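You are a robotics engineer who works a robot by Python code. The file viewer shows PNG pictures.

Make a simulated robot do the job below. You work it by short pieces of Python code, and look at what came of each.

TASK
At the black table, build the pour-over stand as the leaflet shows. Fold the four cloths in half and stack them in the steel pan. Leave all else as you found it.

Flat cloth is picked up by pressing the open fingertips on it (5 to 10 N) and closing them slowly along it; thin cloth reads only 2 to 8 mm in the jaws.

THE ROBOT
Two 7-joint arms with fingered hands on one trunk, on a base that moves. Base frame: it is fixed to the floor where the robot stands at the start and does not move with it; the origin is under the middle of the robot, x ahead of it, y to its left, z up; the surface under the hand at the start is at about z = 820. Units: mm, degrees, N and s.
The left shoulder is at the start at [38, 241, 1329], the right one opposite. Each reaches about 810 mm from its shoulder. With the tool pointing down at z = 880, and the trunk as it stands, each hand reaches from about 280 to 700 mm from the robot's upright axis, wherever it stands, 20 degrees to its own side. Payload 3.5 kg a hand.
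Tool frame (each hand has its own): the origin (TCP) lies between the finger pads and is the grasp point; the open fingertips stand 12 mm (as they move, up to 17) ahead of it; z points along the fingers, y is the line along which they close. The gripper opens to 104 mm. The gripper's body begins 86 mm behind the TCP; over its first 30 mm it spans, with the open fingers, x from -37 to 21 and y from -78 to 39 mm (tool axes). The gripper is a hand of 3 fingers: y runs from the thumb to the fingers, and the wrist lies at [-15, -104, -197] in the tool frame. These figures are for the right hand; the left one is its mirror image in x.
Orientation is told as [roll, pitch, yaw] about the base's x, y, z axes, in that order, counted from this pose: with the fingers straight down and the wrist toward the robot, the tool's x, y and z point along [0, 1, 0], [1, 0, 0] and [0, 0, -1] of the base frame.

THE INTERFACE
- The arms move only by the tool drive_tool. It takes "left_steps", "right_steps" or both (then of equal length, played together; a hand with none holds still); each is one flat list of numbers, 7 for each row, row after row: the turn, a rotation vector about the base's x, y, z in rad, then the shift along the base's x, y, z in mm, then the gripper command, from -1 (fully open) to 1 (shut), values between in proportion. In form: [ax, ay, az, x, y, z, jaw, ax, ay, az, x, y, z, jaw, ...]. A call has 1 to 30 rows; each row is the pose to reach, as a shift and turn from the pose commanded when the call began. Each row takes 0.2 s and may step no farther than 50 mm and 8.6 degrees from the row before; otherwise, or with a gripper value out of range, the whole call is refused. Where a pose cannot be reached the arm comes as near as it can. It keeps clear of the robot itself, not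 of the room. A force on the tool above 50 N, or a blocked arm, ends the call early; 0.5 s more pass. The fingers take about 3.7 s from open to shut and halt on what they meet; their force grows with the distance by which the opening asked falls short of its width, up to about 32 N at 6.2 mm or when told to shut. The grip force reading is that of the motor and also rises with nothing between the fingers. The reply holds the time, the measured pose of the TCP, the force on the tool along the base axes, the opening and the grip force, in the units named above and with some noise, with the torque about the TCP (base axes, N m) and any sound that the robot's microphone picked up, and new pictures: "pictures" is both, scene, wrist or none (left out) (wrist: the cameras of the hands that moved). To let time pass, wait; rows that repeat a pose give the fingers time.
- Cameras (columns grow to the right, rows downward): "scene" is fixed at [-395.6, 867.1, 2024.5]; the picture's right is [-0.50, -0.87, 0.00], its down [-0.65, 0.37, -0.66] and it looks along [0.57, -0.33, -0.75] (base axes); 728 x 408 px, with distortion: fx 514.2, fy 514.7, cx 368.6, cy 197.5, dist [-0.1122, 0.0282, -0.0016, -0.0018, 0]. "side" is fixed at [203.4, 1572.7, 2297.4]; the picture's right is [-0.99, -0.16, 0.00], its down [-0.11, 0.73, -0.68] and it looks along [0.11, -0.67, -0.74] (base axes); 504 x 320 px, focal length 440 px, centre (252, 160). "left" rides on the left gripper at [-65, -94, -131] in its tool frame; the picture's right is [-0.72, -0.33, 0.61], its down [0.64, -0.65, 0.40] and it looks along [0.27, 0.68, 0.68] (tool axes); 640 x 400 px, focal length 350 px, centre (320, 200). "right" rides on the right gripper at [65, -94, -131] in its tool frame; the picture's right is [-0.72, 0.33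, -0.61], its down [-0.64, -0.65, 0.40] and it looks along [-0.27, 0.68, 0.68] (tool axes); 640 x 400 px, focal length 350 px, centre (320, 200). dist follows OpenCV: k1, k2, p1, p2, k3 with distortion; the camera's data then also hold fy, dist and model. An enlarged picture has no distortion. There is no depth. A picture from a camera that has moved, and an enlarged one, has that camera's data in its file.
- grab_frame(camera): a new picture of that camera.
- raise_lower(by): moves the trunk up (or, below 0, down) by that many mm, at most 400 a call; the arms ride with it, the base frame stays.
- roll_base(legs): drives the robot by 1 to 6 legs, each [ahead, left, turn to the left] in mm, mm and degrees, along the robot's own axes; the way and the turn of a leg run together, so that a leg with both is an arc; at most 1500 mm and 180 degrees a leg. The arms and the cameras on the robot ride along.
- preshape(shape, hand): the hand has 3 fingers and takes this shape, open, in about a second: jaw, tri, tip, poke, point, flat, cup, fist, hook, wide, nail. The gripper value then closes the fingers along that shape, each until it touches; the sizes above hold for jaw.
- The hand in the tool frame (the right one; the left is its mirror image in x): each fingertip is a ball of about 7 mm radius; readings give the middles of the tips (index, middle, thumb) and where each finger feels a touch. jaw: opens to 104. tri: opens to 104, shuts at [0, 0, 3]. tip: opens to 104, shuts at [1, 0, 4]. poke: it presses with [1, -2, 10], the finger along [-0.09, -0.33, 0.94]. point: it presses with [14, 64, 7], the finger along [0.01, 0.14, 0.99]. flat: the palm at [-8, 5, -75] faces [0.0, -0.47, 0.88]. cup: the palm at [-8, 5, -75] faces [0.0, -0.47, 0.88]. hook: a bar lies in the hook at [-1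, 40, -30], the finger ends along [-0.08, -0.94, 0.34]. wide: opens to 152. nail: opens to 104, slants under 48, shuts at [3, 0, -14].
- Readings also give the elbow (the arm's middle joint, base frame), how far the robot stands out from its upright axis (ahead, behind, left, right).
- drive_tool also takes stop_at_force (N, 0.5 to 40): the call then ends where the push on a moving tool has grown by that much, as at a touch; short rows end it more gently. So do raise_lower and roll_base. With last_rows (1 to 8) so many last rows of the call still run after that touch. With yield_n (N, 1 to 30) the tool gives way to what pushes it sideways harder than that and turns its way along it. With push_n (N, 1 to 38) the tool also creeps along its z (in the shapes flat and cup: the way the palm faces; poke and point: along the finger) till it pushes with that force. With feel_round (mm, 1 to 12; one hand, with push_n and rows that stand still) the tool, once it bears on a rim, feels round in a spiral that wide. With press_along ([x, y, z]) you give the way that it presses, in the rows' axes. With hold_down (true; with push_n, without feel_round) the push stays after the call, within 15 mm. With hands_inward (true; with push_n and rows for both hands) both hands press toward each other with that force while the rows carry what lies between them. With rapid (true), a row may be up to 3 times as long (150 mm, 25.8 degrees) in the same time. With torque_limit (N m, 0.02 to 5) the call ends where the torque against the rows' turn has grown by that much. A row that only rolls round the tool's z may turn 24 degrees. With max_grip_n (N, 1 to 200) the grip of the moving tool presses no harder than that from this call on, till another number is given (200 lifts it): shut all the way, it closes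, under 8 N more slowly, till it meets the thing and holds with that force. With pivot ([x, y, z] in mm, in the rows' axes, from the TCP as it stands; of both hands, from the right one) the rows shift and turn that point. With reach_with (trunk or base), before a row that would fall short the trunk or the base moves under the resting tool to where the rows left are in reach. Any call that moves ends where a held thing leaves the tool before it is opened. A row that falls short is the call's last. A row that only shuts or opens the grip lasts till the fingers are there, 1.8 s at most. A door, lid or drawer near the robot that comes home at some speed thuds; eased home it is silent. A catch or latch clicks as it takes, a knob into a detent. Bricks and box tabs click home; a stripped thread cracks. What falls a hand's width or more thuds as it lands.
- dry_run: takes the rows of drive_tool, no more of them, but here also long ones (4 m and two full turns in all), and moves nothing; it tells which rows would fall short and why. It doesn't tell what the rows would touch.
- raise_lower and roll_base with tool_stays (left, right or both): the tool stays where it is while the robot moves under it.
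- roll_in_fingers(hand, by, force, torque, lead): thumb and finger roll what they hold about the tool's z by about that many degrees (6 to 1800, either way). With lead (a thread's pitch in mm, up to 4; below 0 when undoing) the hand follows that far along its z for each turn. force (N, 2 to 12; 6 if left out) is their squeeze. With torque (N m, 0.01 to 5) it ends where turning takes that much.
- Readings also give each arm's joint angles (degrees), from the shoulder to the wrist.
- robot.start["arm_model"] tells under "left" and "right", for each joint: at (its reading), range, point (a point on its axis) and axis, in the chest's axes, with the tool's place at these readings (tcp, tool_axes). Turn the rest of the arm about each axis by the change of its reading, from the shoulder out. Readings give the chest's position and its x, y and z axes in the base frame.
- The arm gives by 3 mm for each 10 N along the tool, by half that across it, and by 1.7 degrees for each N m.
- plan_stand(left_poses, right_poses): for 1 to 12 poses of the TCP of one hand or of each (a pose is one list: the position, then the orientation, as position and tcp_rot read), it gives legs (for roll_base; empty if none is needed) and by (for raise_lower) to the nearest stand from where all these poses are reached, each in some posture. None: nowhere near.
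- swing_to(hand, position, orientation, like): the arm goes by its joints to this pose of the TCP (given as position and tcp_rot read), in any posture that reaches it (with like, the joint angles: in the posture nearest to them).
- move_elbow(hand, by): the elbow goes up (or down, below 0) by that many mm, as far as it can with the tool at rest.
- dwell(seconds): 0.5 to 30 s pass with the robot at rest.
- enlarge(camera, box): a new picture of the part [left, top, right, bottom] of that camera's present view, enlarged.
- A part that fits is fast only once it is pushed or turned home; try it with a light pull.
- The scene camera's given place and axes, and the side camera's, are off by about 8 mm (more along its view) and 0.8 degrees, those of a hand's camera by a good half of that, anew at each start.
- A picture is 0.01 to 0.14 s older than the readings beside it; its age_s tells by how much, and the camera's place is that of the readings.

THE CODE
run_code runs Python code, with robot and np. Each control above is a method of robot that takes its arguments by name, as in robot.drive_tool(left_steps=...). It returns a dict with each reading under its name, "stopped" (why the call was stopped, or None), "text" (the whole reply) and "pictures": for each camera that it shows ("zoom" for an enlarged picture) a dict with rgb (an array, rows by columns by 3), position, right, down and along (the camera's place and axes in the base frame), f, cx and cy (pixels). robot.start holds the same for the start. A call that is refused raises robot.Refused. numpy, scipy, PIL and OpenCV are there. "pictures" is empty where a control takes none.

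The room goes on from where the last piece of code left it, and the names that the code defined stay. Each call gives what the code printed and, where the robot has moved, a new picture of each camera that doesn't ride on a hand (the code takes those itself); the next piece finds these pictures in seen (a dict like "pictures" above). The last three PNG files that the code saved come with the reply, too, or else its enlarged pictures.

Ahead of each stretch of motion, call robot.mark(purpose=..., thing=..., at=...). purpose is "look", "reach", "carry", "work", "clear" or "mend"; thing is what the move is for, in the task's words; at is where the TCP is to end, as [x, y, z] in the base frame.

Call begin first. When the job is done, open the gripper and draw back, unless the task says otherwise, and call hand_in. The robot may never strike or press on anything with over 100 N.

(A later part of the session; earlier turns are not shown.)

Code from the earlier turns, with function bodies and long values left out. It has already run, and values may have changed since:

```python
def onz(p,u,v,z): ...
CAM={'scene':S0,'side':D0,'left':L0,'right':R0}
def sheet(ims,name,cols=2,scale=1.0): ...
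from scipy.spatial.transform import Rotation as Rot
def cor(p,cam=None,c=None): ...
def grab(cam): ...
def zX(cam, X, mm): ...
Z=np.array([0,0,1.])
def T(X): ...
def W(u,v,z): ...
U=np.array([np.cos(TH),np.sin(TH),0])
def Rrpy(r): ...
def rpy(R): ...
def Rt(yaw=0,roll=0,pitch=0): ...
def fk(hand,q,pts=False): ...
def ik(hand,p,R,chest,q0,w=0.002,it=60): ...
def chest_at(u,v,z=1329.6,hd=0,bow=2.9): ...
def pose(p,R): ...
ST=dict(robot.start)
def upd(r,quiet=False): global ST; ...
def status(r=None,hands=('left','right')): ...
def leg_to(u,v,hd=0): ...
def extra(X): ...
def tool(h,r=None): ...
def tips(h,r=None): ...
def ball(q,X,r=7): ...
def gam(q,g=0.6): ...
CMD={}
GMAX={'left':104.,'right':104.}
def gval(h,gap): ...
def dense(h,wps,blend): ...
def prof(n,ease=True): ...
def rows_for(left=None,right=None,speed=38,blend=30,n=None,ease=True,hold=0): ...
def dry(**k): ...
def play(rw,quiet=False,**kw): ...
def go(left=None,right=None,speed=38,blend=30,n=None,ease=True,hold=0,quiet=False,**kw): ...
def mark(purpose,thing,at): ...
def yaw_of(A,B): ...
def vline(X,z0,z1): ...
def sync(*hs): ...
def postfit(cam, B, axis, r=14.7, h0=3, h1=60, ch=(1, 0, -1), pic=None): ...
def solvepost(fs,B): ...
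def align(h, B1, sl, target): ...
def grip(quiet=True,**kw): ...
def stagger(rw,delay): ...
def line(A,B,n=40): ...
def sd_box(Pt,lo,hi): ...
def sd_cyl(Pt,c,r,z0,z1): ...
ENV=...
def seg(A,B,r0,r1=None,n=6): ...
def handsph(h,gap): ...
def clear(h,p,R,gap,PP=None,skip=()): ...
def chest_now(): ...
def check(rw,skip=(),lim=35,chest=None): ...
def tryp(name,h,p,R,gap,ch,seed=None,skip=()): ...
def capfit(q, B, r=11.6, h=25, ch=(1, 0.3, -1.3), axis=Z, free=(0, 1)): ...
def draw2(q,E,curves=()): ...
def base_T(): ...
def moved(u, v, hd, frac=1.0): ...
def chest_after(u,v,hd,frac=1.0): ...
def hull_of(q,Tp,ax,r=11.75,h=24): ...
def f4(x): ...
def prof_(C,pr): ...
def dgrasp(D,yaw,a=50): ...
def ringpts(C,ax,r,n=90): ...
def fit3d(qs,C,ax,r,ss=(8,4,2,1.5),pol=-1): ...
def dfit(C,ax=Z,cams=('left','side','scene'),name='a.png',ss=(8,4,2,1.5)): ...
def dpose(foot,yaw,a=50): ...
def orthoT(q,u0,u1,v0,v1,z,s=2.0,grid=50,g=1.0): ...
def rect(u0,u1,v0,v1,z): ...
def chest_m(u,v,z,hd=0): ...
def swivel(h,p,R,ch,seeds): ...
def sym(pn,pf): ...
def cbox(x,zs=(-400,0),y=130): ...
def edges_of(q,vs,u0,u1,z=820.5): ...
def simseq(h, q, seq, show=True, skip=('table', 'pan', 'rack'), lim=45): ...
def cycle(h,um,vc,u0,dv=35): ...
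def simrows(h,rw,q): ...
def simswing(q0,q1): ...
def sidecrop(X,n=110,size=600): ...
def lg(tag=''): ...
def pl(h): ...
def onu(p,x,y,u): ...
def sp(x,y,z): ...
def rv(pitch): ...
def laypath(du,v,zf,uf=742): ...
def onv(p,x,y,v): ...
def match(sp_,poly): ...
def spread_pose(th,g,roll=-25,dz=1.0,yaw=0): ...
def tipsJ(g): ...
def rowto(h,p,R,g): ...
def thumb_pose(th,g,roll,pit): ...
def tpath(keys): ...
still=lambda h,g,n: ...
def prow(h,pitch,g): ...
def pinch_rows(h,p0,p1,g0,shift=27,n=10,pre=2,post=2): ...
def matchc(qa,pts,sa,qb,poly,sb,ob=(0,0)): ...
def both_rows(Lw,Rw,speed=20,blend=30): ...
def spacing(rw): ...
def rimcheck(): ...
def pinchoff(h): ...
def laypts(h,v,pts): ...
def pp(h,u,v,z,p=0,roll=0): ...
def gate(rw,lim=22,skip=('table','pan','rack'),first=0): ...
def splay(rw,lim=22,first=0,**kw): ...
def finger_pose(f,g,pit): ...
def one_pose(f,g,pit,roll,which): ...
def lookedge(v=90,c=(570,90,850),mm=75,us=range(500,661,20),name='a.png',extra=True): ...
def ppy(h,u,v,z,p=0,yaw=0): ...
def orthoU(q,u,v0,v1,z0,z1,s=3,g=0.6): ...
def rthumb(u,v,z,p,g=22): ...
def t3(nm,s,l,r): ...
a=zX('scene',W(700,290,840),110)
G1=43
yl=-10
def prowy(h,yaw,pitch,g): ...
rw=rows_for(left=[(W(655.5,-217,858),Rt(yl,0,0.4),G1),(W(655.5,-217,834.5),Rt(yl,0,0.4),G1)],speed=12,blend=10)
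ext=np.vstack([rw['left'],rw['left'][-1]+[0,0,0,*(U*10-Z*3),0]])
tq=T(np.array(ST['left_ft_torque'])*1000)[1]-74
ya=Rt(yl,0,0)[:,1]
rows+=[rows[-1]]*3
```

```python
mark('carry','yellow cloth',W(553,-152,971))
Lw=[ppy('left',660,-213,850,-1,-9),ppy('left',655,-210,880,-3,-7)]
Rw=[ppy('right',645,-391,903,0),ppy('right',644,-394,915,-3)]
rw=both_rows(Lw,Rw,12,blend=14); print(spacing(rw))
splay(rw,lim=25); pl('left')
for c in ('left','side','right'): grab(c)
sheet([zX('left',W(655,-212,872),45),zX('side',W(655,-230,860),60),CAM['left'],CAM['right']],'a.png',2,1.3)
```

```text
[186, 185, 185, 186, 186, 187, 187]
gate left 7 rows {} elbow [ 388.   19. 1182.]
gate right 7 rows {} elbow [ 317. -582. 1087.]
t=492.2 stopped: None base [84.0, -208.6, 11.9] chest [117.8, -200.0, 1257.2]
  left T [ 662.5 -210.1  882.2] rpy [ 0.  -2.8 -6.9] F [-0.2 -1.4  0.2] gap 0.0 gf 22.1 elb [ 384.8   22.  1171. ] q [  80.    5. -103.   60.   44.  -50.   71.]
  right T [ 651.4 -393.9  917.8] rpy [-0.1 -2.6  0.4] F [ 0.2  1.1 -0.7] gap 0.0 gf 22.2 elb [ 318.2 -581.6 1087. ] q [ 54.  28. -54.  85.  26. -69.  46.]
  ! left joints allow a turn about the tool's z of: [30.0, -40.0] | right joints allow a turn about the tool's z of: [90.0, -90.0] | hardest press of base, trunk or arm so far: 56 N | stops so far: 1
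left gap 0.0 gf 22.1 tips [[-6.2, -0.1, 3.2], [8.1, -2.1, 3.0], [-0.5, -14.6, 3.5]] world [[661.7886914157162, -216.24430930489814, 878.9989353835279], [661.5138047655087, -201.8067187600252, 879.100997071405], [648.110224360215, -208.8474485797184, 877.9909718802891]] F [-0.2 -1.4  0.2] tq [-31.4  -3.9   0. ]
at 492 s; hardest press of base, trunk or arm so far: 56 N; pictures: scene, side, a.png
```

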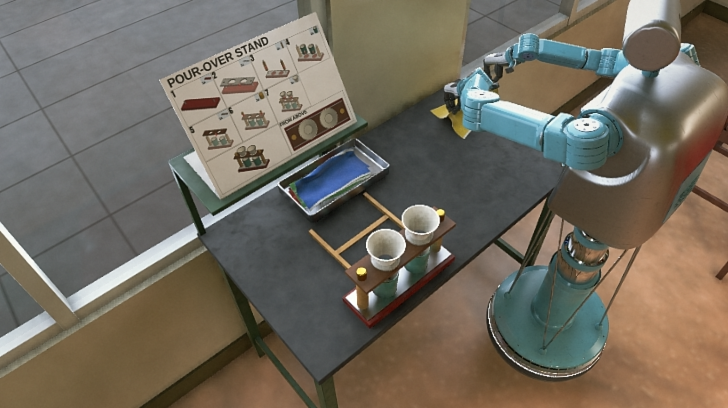

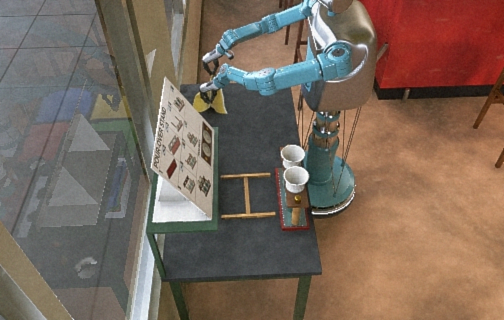

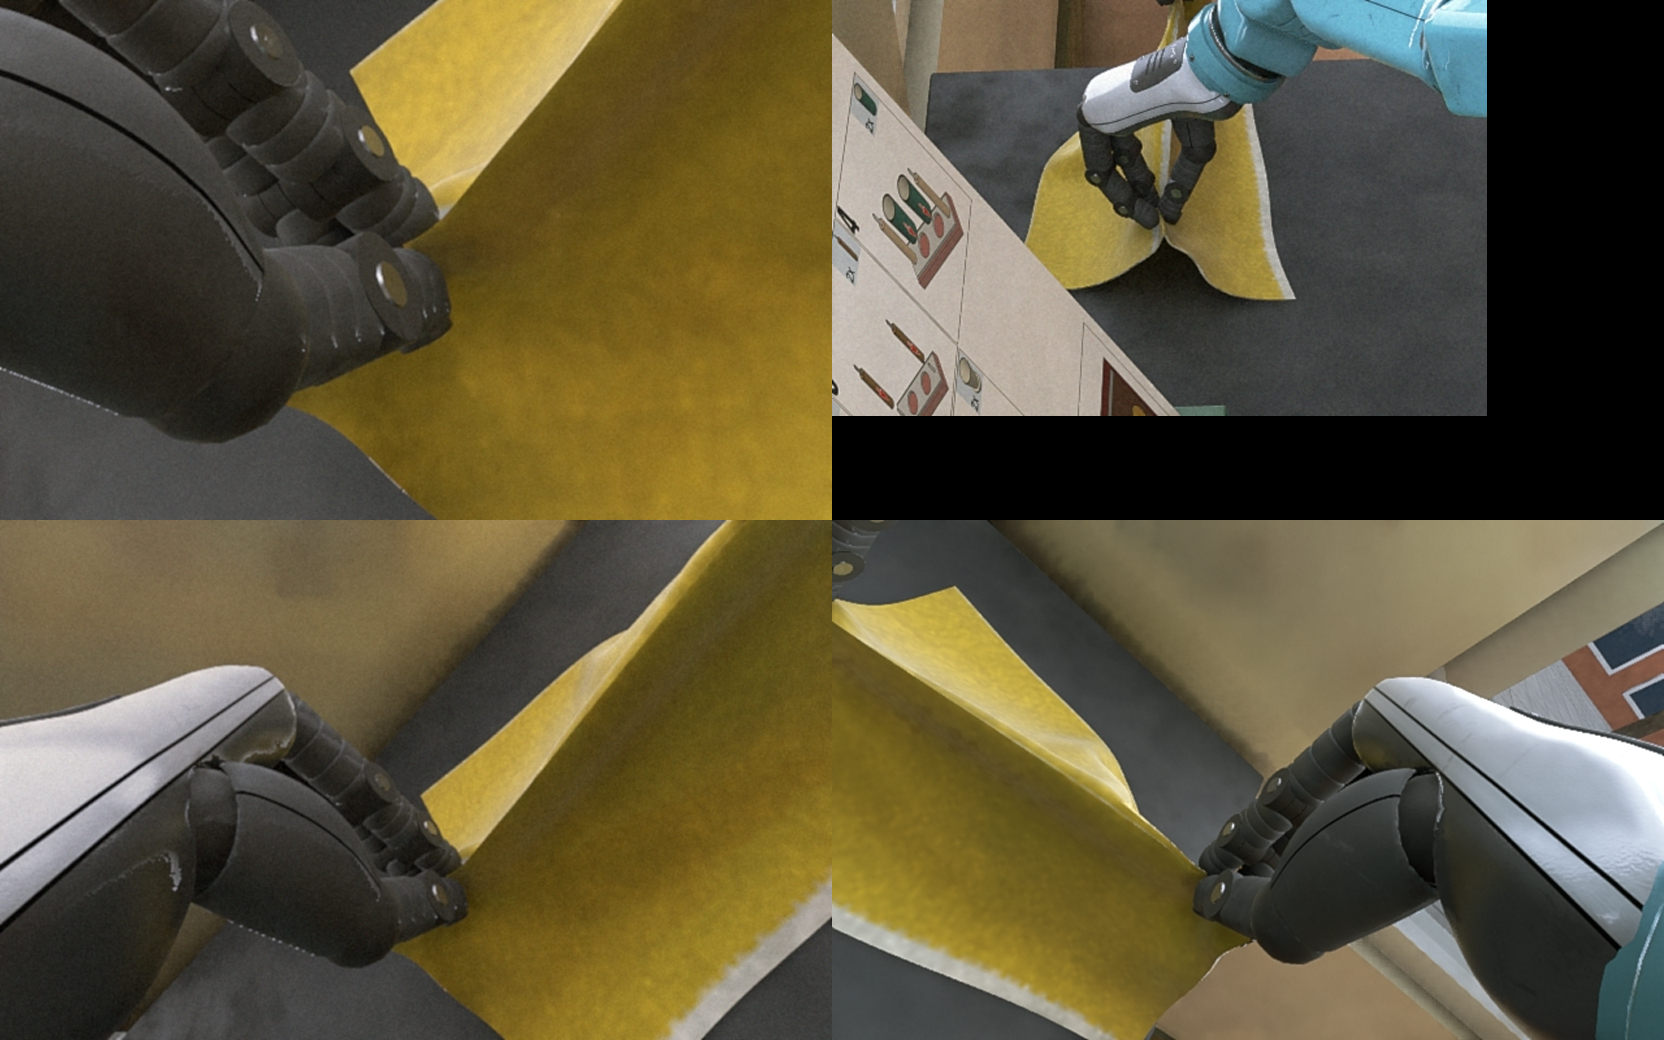

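```python
grab('scene')
b=zX('side',W(655,-230,860),60); L=cor(CAM['left'],'left'); Rr=cor(CAM['right'],'right'); sc=zX('scene',W(660,-200,840),60)
print('near corner',T(onz(b,463/1.3,298/1.3,821)).round())
print('far corner',T(onz(L,421/1.3,(795-520)/1.3,821)).round(),T(onz(Rr,(955-832)/1.3,(587-520)/1.3,821)).round())
sheet([gam(sc,0.9),gam(zX('side',W(655,-190,850),30),0.9)],'a.png',2,1.4)
```

```text
near corner [ 569. -182.  821.]
far corner [ 755. -205.  821.] [ 754. -206.  821.]
at 492 s; hardest press of base, trunk or arm so far: 56 N; pictures: none, as the robot has not moved
```

```python
mark('carry','yellow cloth',W(553,-152,971))
Lw=[ppy('left',648,-203,930,-8,-4),ppy('left',610,-180,966,-15,-1),ppy('left',553,-152,972,-19,0)]
Rw=[ppy('right',642,-390,940,-8),ppy('right',608,-367,967,-15),ppy('right',553,-339,972,-19)]
rw=both_rows(Lw,Rw,22); print(spacing(rw))
splay(rw,lim=25)
for c in ('left','right','scene','side'): grab(c)
L=cor(CAM['left'],'left'); Rr=cor(CAM['right'],'right')
sheet([orthoU(L,555,-385,-95,820,1000),orthoU(Rr,555,-385,-95,820,1000)],'f.png',2,1)
b=zX('side',W(553,-150,910),70); sc=zX('scene',W(553,-230,900),120); sheet([gam(b,0.8),gam(CAM['left'],0.6),gam(CAM['right'],0.6),sc],'g.png',2,1.3)
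```

```text
[187, 186, 187, 187, 187, 187, 187, 187, 187, 187]
gate left 10 rows {} elbow [ 373.  131. 1207.]
gate right 10 rows {} elbow [ 280. -599. 1057.]
t=494.9 stopped: None base [84.0, -208.6, 11.9] chest [117.7, -200.2, 1257.8]
  left T [ 559.  -150.7  977.7] rpy [  0.2 -18.9   0.1] F [-0.4 -2.   1.5] gap 0.0 gf 22.2 elb [ 372.   131.7 1208. ] q [  87.   26. -106.  114.   18.  -83.  102.]
  right T [ 558.7 -338.6  976.9] rpy [  0.  -18.6   0.3] F [0.1 0.2 0.2] gap 0.0 gf 21.9 elb [ 281.1 -598.7 1060. ] q [ 45.  32. -58. 120.   2. -84.  63.]
  ! left joints allow a turn about the tool's z of: [80.0, -90.0] | right joints allow a turn about the tool's z of: [70.0, -250.0] | hardest press of base, trunk or arm so far: 56 N | stops so far: 1
at 496 s; hardest press of base, trunk or arm so far: 56 N; pictures: scene, side, f.png, g.png
```

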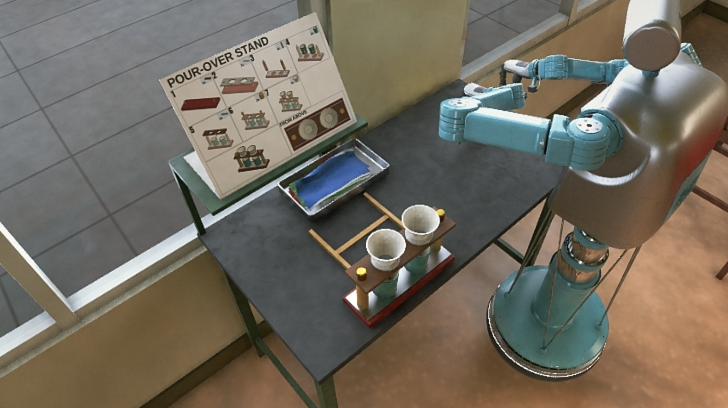

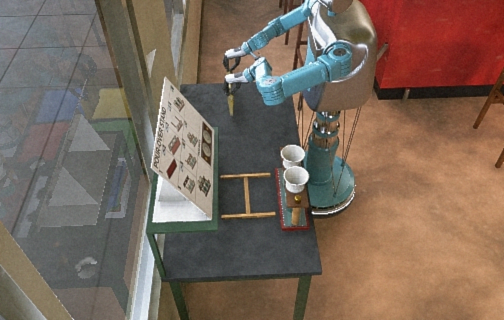

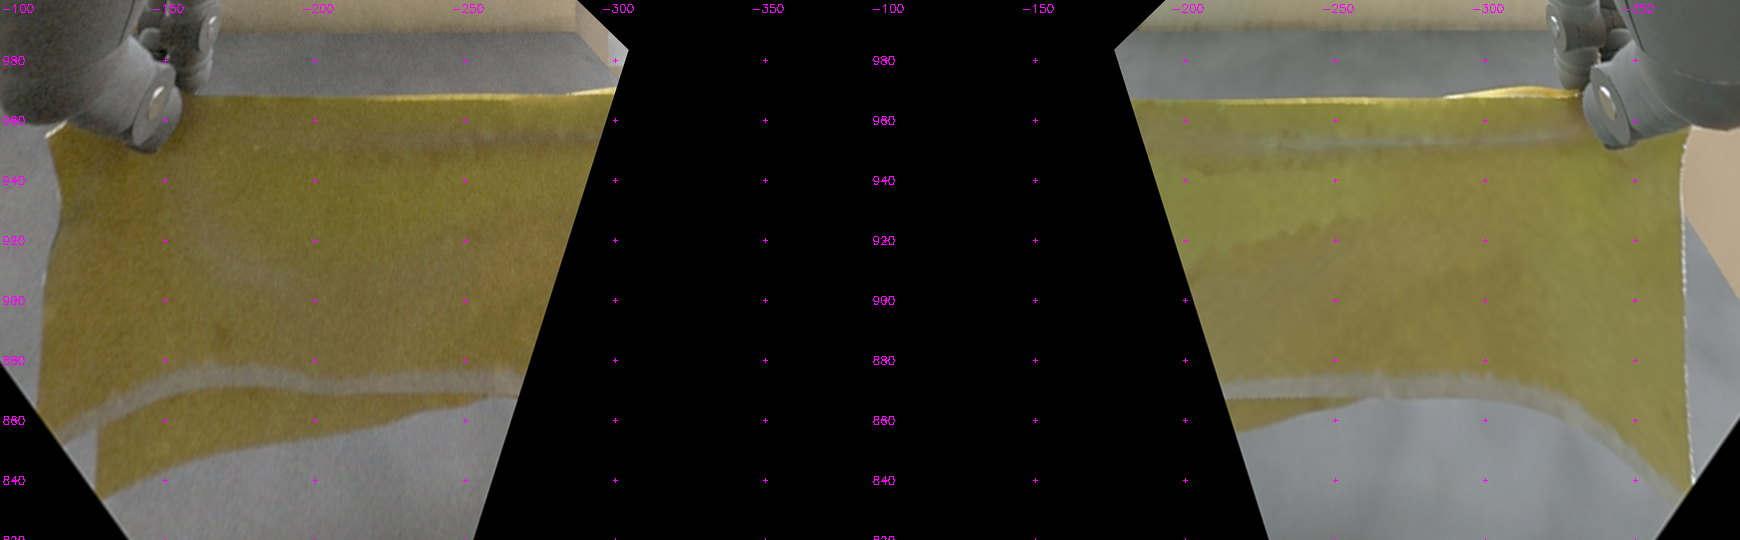

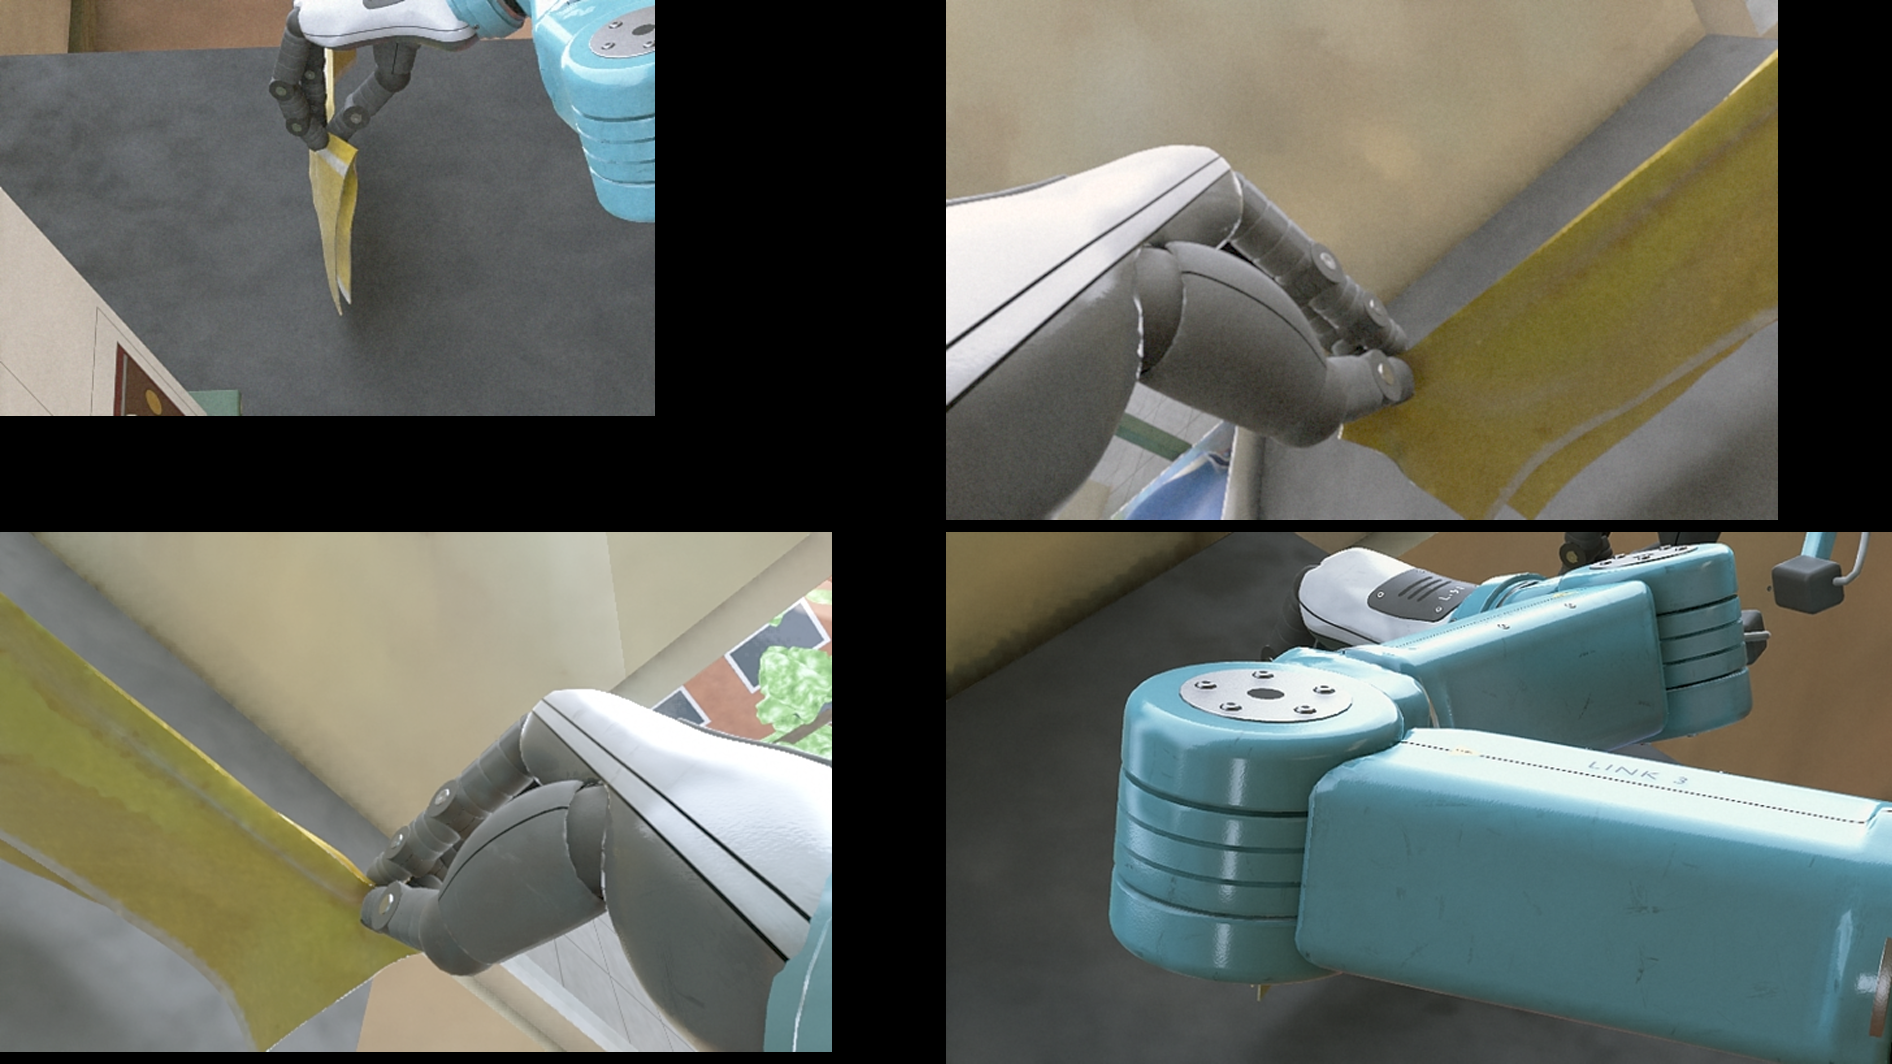

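```python
u0,v0,_=base_T(); tgt=np.array([43,309])
for h in ('left','right'):
    p=T(CMD[h][0]); rel=p-[u0,v0,0]; seq=[]
    for t in np.linspace(0,1,3):
        b_=np.array([u0,v0])+(tgt-[u0,v0])*t
        seq.append(('%.1f'%t,b_,rel+[*b_,0],(0,0,-19)))
    simseq(h,np.array(ST[h+'_joint angles']),seq,skip=('table','rack'),lim=60)
```

```text
left 0.0 err 0 elb [ 371.  131. 1209.] q [  87.   27. -106.  114.   18.  -82.  103.] {}
  left 0.5 err 0 elb [ 372.  396. 1209.] q [  87.   27. -106.  114.   18.  -82.  103.] {}
  left 1.0 err 0 elb [ 373.  661. 1209.] q [  87.   27. -106.  114.   18.  -82.  103.] {'shelf': 27, 'leaflet': 54, 'dripR': 54, 'dripL': 57}
  right 0.0 err 0 elb [ 278. -598. 1060.] q [ 45.  32. -58. 119.   2. -84.  63.] {}
  right 0.5 err 0 elb [ 279. -333. 1060.] q [ 45.  32. -58. 119.   2. -84.  63.] {}
  right 1.0 err 0 elb [ 280.  -68. 1060.] q [ 45.  32. -58. 119.   2. -84.  63.] {'shelf': 48}
at 496 s; hardest press of base, trunk or arm so far: 56 N; pictures: none, as the robot has not moved
```

```python
mark('carry','yellow cloth',W(755,378,878))
r=robot.roll_base(legs=[leg_to(43,309)]); upd(r); sync(); status(); print(base_T())
Lw=laypts('left',378,[(600,947,-28),(640,928,-28),(695,903,-27),(738,890,-26),(760,880,-26)])
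Rw=laypts('right',191,[(600,947,-28),(638,928,-28),(688,903,-27),(726,888,-26),(745,877,-26)])
rw=both_rows(Lw,Rw,16); print(spacing(rw)); check(rw,lim=45); print(robot.dry_run(**{h+'_steps':v.ravel().tolist() for h,v in rw.items()})['text'][:100])
for c in ('left','right','scene','side'): grab(c)
sc=zX('scene',W(600,230,880),100)
sheet([gam(CAM['left'],0.7),gam(CAM['right'],0.7),gam(sc,0.7),zX('side',W(560,340,900),120)],'a.png',2,1.3)
```

```text
t=498.8 stopped: None base [-14.1, 321.2, 10.8] chest [16.5, 326.1, 1257.8]
  left T [564.1 378.1 977.9] rpy [  0.1 -18.9  -0.7] F [-1.1 -1.2  1.4] gap 0.0 gf 22.1 elb [ 381.3  663.1 1208. ] q [  87.   26. -106.  114.   18.  -83.  102.]
  right T [561.3 190.7 977.1] rpy [ -0.1 -18.6  -0.5] F [-0.6  0.   0.6] gap 0.0 gf 22.3 elb [ 280.5  -66.2 1060. ] q [ 45.  32. -58. 120.   2. -84.  63.]
  ! hardest press of base, trunk or arm so far: 56 N | stops so far: 1
t=498.8 stopped: None base [-14.1, 321.2, 10.8] chest [16.5, 326.1, 1257.8]
  left T [564.1 378.1 977.9] rpy [  0.1 -18.9  -0.7] F [-1.1 -1.2  1.4] gap 0.0 gf 22.1 elb [ 381.3  663.1 1208. ] q [  87.   26. -106.  114.   18.  -83.  102.]
  right T [561.3 190.7 977.1] rpy [ -0.1 -18.6  -0.5] F [-0.6  0.   0.6] gap 0.0 gf 22.3 elb [ 280.5  -66.2 1060. ] q [ 45.  32. -58. 120.   2. -84.  63.]
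  ! hardest press of base, trunk or arm so far: 56 N | stops so far: 1
(np.float64(49.11123484518944), np.float64(317.73626895899156), -0.5)
[188, 188, 187, 187, 187, 187, 187, 187, 187, 187, 187, 187, 187, 187, 188, 188]
check left 16 rows, ik err 0 {'shelf': (20, 13), 'wall': (40, 15), 'pan': (17, 15), 'dripL': (40, 2)} elbow [ 383.1  538.4 1145.8] q [  76.    2. -109.   41.   11.  -37.  101.]
check right 16 rows, ik err 0 {'shelfpost': (40, 15), 'pan': (24, 15)} elbow [ 336.9   32.7 1074. ] q [ 55.  13. -61.  56.  -8. -39.  68.]
every row is in reach
left fingertips at the last pose, as now bent (base frame): [[679.0, 515.0, 88
at 499 s; hardest press of base, trunk or arm so far: 56 N; pictures: scene, side, a.png
```

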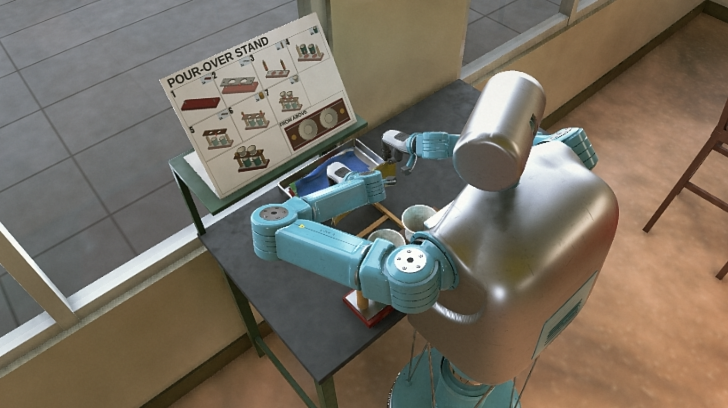

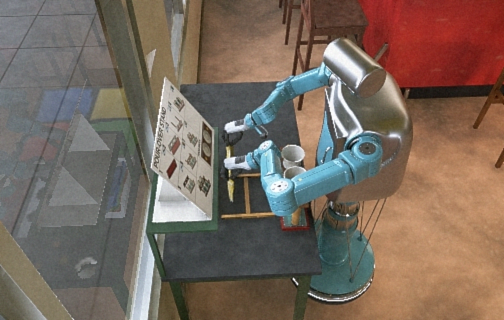

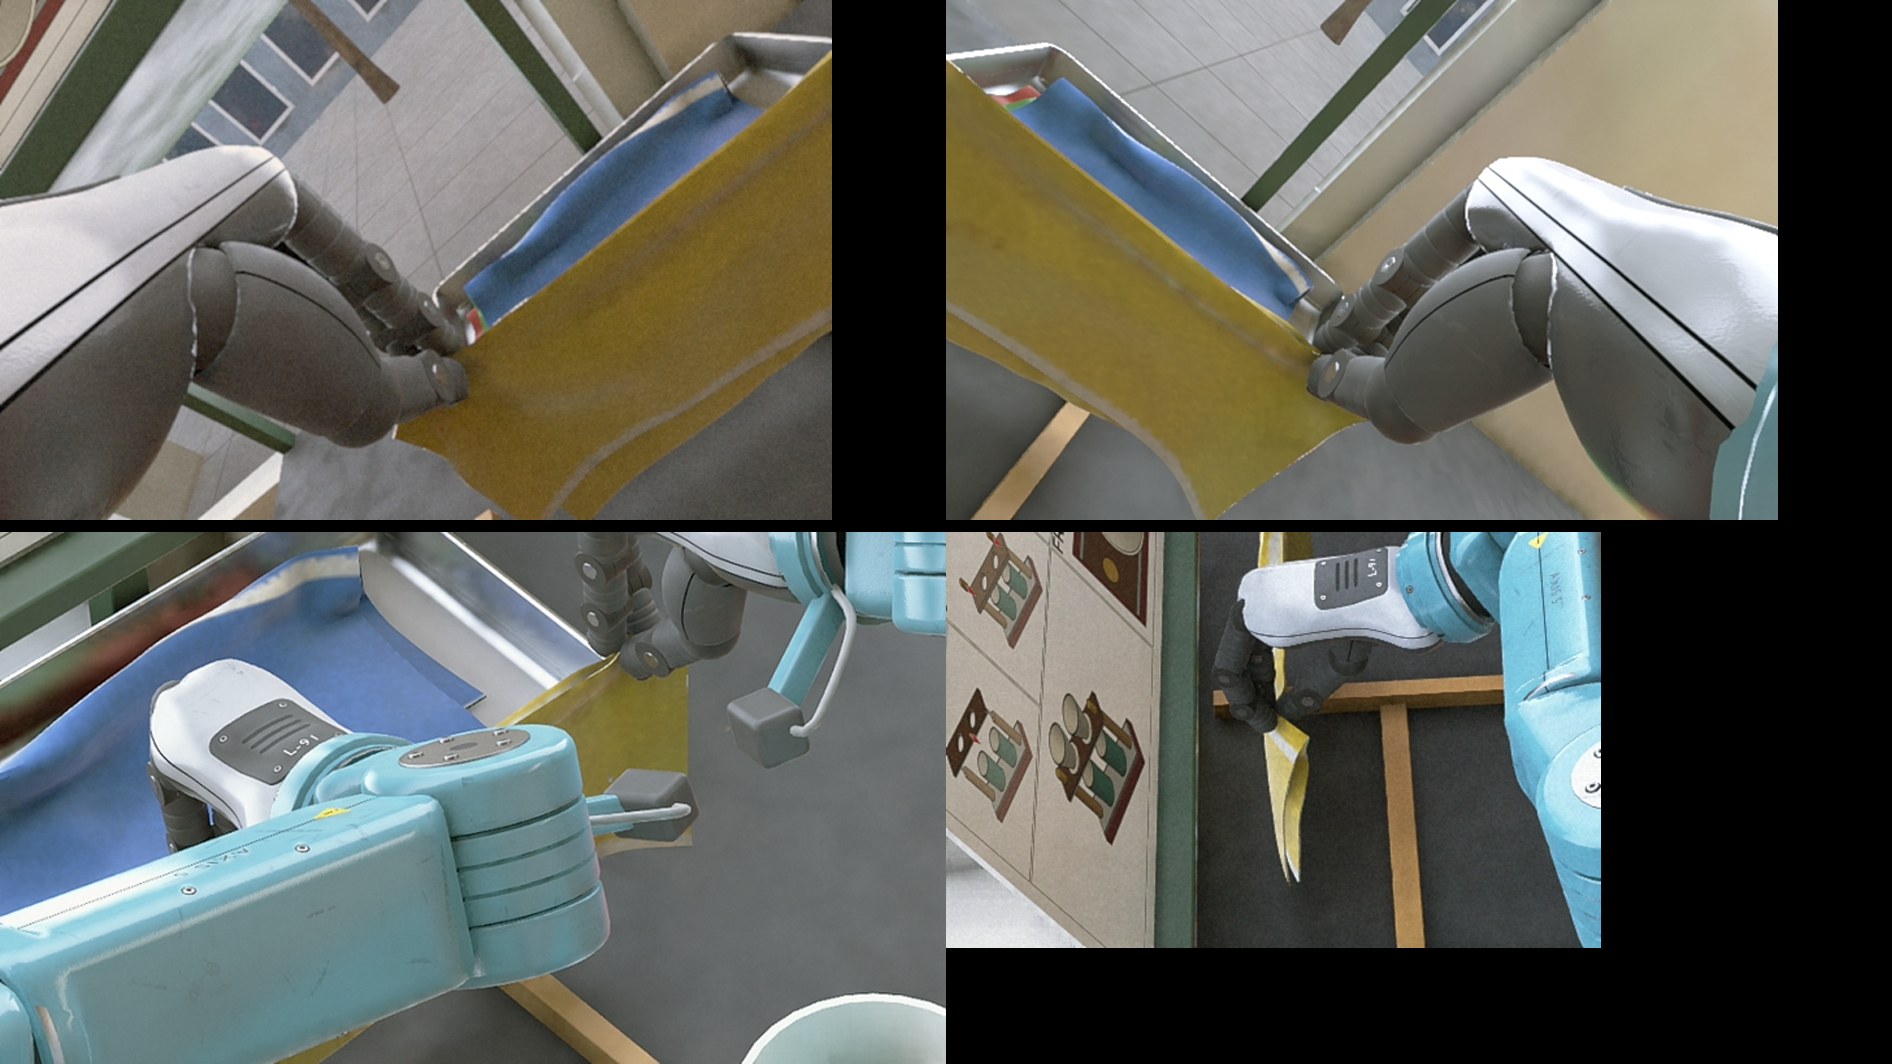

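```python
Lw=laypts('left',378,[(600,947,-28),(640,928,-28),(695,902,-29),(738,887,-29),(759,878,-29)])
Rw=laypts('right',191,[(600,947,-28),(638,928,-28),(688,902,-28),(726,886,-28),(744,876,-28)])
rw=both_rows(Lw,Rw,16)
splay(rw,lim=22)
for c in ('left','right','scene'): grab(c)
a=zX('scene',W(690,280,840),110)
sheet([orthoT(a,600,810,110,450,834,3.5,g=0.8)],'a.png',1,1)
sheet([gam(CAM['left'],0.7),gam(CAM['right'],0.7),gam(a,0.8)],'b.png',2,1.2)
```

```text
gate left 16 rows {'shelf': 21, 'leaflet': 50, 'wall': 41, 'dripL': 40} elbow [ 381.  541. 1140.]
gate right 16 rows {'shelf': 46, 'shelfpost': 41} elbow [ 333.   31. 1069.]
Traceback (most recent call last):
  File "code254", line 4, in <module>
    splay(rw,lim=22)
    ~~~~~^^^^^^^^^^^
  File "code177", line 14, in splay
    if not gate(rw,lim,first=first): raise RuntimeError('not played: too close')
                                     ^^^^^^^^^^^^^^^^^^^^^^^^^^^^^^^^^^^^^^^^^^^
RuntimeError: not played: too close
at 499 s; hardest press of base, trunk or arm so far: 56 N; pictures: none, as the robot has not moved
```

```python
def trace(rw,h,name):
    q=np.array(ST[h+'_joint angles']); p0,R0=CMD[h]
    for i,row in enumerate(rw[h]):
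        p=p0+row[3:6]; R=Rot.from_rotvec(row[:3]).as_matrix()@R0
        q,ep,er,PP=ik(h,p,R,chest_now(),q)
        S=handsph(h,(1-row[6])*GMAX[h]/2); S=np.c_[p+S[:,:3]@R.T,S[:,3]]; nh=len(S); S=np.vstack([S,seg(PP[5],PP[3],46,50,8),seg(PP[3],PP[1],55,60,8)])
        Pt=T(S[:,:3]); d=ENV[name](Pt)-S[:,3]; k=d.argmin(); print(i,T(p).round(),round(d[k]),'hand' if k<nh else 'arm',k,Pt[k].round(),S[k,3].round())
trace(rw,'left','shelf')
```

```text
0 [570. 378. 974.] 22 hand 23 [ 550.  386. 1072.] 24.0
1 [581. 378. 968.] 21 hand 23 [ 557.  386. 1064.] 24.0
2 [594. 378. 960.] 22 hand 23 [ 565.  386. 1055.] 24.0
3 [607. 378. 953.] 26 hand 23 [ 575.  386. 1047.] 24.0
4 [621. 378. 946.] 30 hand 23 [ 588.  386. 1040.] 24.0
5 [635. 378. 939.] 37 hand 23 [ 602.  386. 1033.] 24.0
6 [649. 378. 933.] 44 hand 23 [ 616.  386. 1026.] 24.0
7 [663. 378. 926.] 44 hand 28 [ 550.  388. 1019.] 42.0
8 [677. 378. 920.] 44 hand 29 [ 539.  390. 1022.] 45.0
9 [691. 378. 913.] 43 hand 29 [ 553.  390. 1015.] 45.0
10 [706. 378. 907.] 41 hand 30 [ 543.  391. 1019.] 48.0
11 [720. 378. 902.] 39 hand 30 [ 558.  391. 1013.] 48.0
12 [735. 378. 897.] 35 hand 31 [ 548.  393. 1018.] 52.0
13 [749. 378. 891.] 34 hand 31 [ 563.  393. 1013.] 52.0
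14 [759. 378. 887.] 34 arm 36 [ 545.  415. 1028.] 47.0
15 [764. 378. 885.] 34 arm 36 [ 549.  414. 1026.] 47.0
at 499 s; hardest press of base, trunk or arm so far: 56 N; pictures: none, as the robot has not moved
```

```python
Lw=laypts('left',378,[(592,946,-27),(640,926,-28),(695,902,-29),(738,887,-29),(759,878,-29)])
Rw=laypts('right',191,[(592,946,-27),(638,926,-28),(688,902,-28),(726,886,-28),(744,876,-28)])
rw=both_rows(Lw,Rw,16)
splay(rw,lim=22)
for c in ('left','right','scene'): grab(c)
a=zX('scene',W(690,280,840),110)
sheet([orthoT(a,600,810,110,450,834,3.5,g=0.8)],'a.png',1,1)
sheet([gam(CAM['left'],0.7),gam(CAM['right'],0.7),gam(a,0.8)],'b.png',2,1.2)
```

```text
gate left 16 rows {'shelf': 23, 'wall': 41, 'dripL': 37} elbow [ 381.  541. 1140.]
gate right 16 rows {'shelf': 47, 'shelfpost': 41} elbow [ 333.   31. 1069.]
t=503.2 stopped: None base [-14.0, 320.8, 10.8] chest [16.6, 325.3, 1257.8]
  left T [764.1 378.  884.4] rpy [  0.  -29.    0.1] F [-1.1 -1.5  2.4] gap 0.0 gf 21.4 elb [ 379.6  542.1 1137. ] q [  74.    3. -107.   42.    3.  -39.  105.]
  right T [749.3 191.4 881.5] rpy [  0.1 -27.7  -0.2] F [-1.6 -0.3  0.9] gap 0.0 gf 21.9 elb [ 332.    33.6 1067. ] q [ 53.  12. -60.  56. -13. -38.  70.]
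  ! left joints allow a turn about the tool's z of: [60.0, -30.0] | right joints allow a turn about the tool's z of: [50.0, -40.0] | hardest press of base, trunk or arm so far: 56 N | stops so far: 1
at 503 s; hardest press of base, trunk or arm so far: 56 N; pictures: scene, side, a.png, b.png
```

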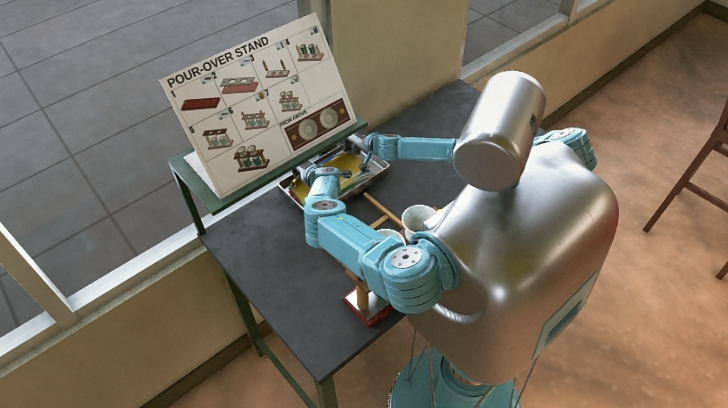

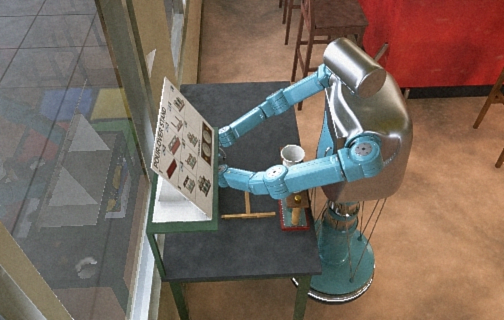

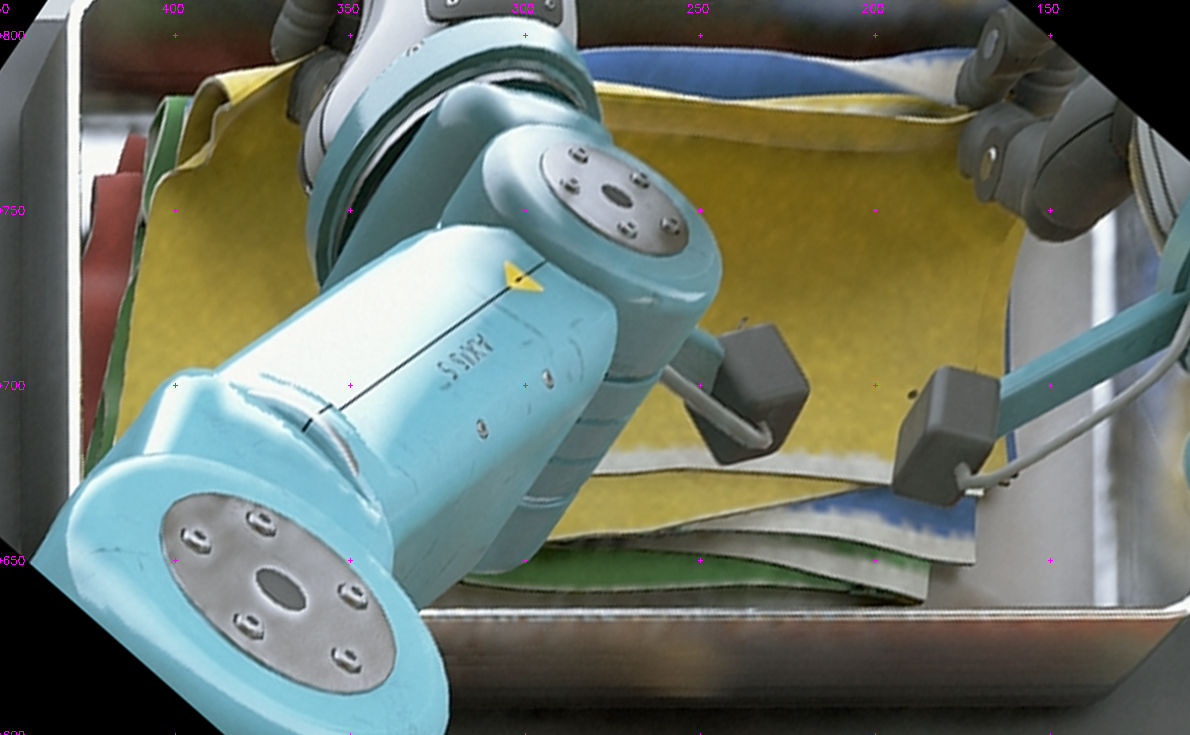

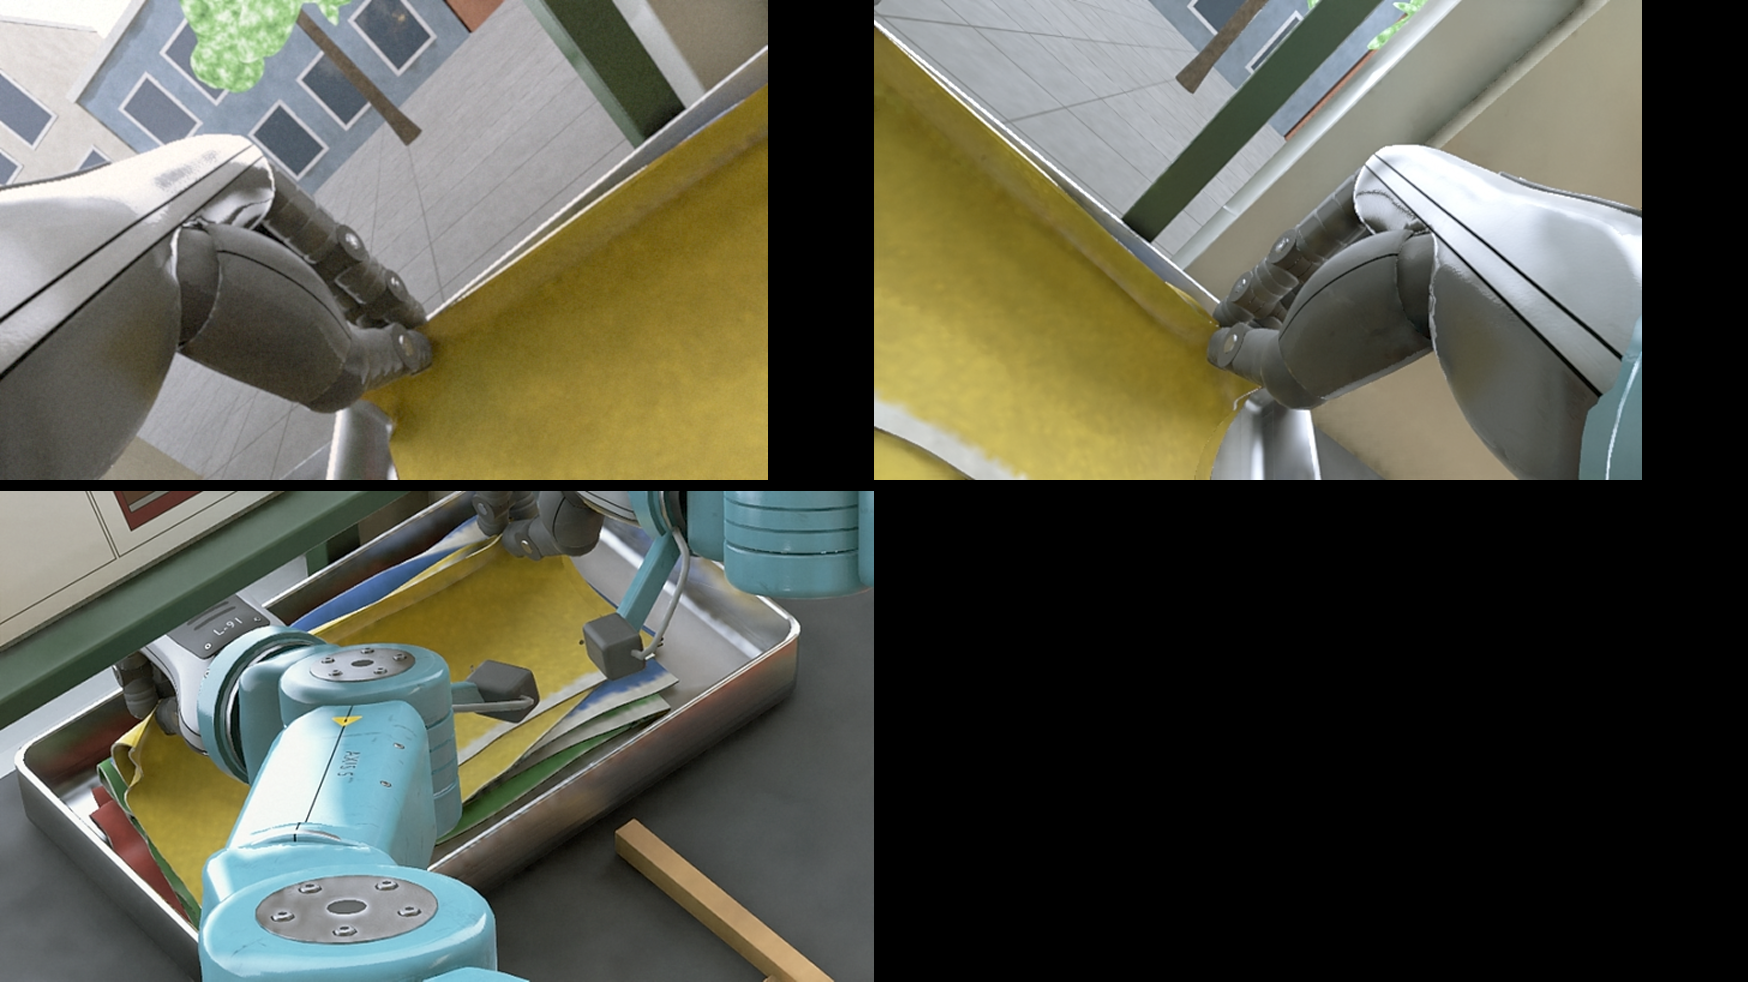

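```python
mark('mend','yellow cloth',W(648,370,945))
Lw=laypts('left',378,[(722,897,-29),(682,924,-30)])+laypts('left',371,[(650,946,-30)])
Rw=laypts('right',191,[(712,896,-28),(678,923,-29)])+laypts('right',184,[(650,944,-30)])
rw=both_rows(Lw,Rw,16); print(spacing(rw))
splay(rw,lim=20)
for c in ('left','right','scene'): grab(c)
L=cor(CAM['left'],'left'); Rr=cor(CAM['right'],'right')
a=zX('scene',W(650,220,850),50)
sheet([orthoU(L,650,140,440,800,960,2.9,0.55),orthoU(Rr,650,140,440,800,960,2.9,0.55),orthoU(a,650,140,440,800,960,2.9,0.55)],'a.png',2,1)
sheet([gam(CAM['left'],0.6),gam(CAM['right'],0.6),gam(a,0.6)],'b.png',2,1.2)
```

```text
[188, 187, 187, 187, 187, 187, 187, 187, 187, 187]
gate left 10 rows {'shelf': 25, 'leaflet': 49, 'wall': 48} elbow [ 383.  632. 1176.]
gate right 10 rows {'shelfpost': 45} elbow [ 287.  -46. 1052.]
t=505.9 stopped: None base [-14.0, 320.8, 10.8] chest [16.5, 325.4, 1258.8]
  left T [656.  371.6 952.4] rpy [  0.  -29.8   0.1] F [-0.2 -1.3  2.4] gap 0.0 gf 21.8 elb [ 385.8  629.6 1183. ] q [  82.   20. -109.   92.    4.  -71.  107.]
  right T [655.2 184.5 949.9] rpy [  0.2 -29.9  -0.2] F [-1.2 -0.2  0.4] gap 0.0 gf 22.2 elb [ 289.3  -47.6 1056. ] q [ 46.  28. -60.  98. -11. -62.  68.]
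  ! left joints allow a turn about the tool's z of: [170.0, -130.0] | right joints allow a turn about the tool's z of: [160.0, -70.0] | hardest press of base, trunk or arm so far: 56 N | stops so far: 1
at 506 s; hardest press of base, trunk or arm so far: 56 N; pictures: scene, side, a.png, b.png
```

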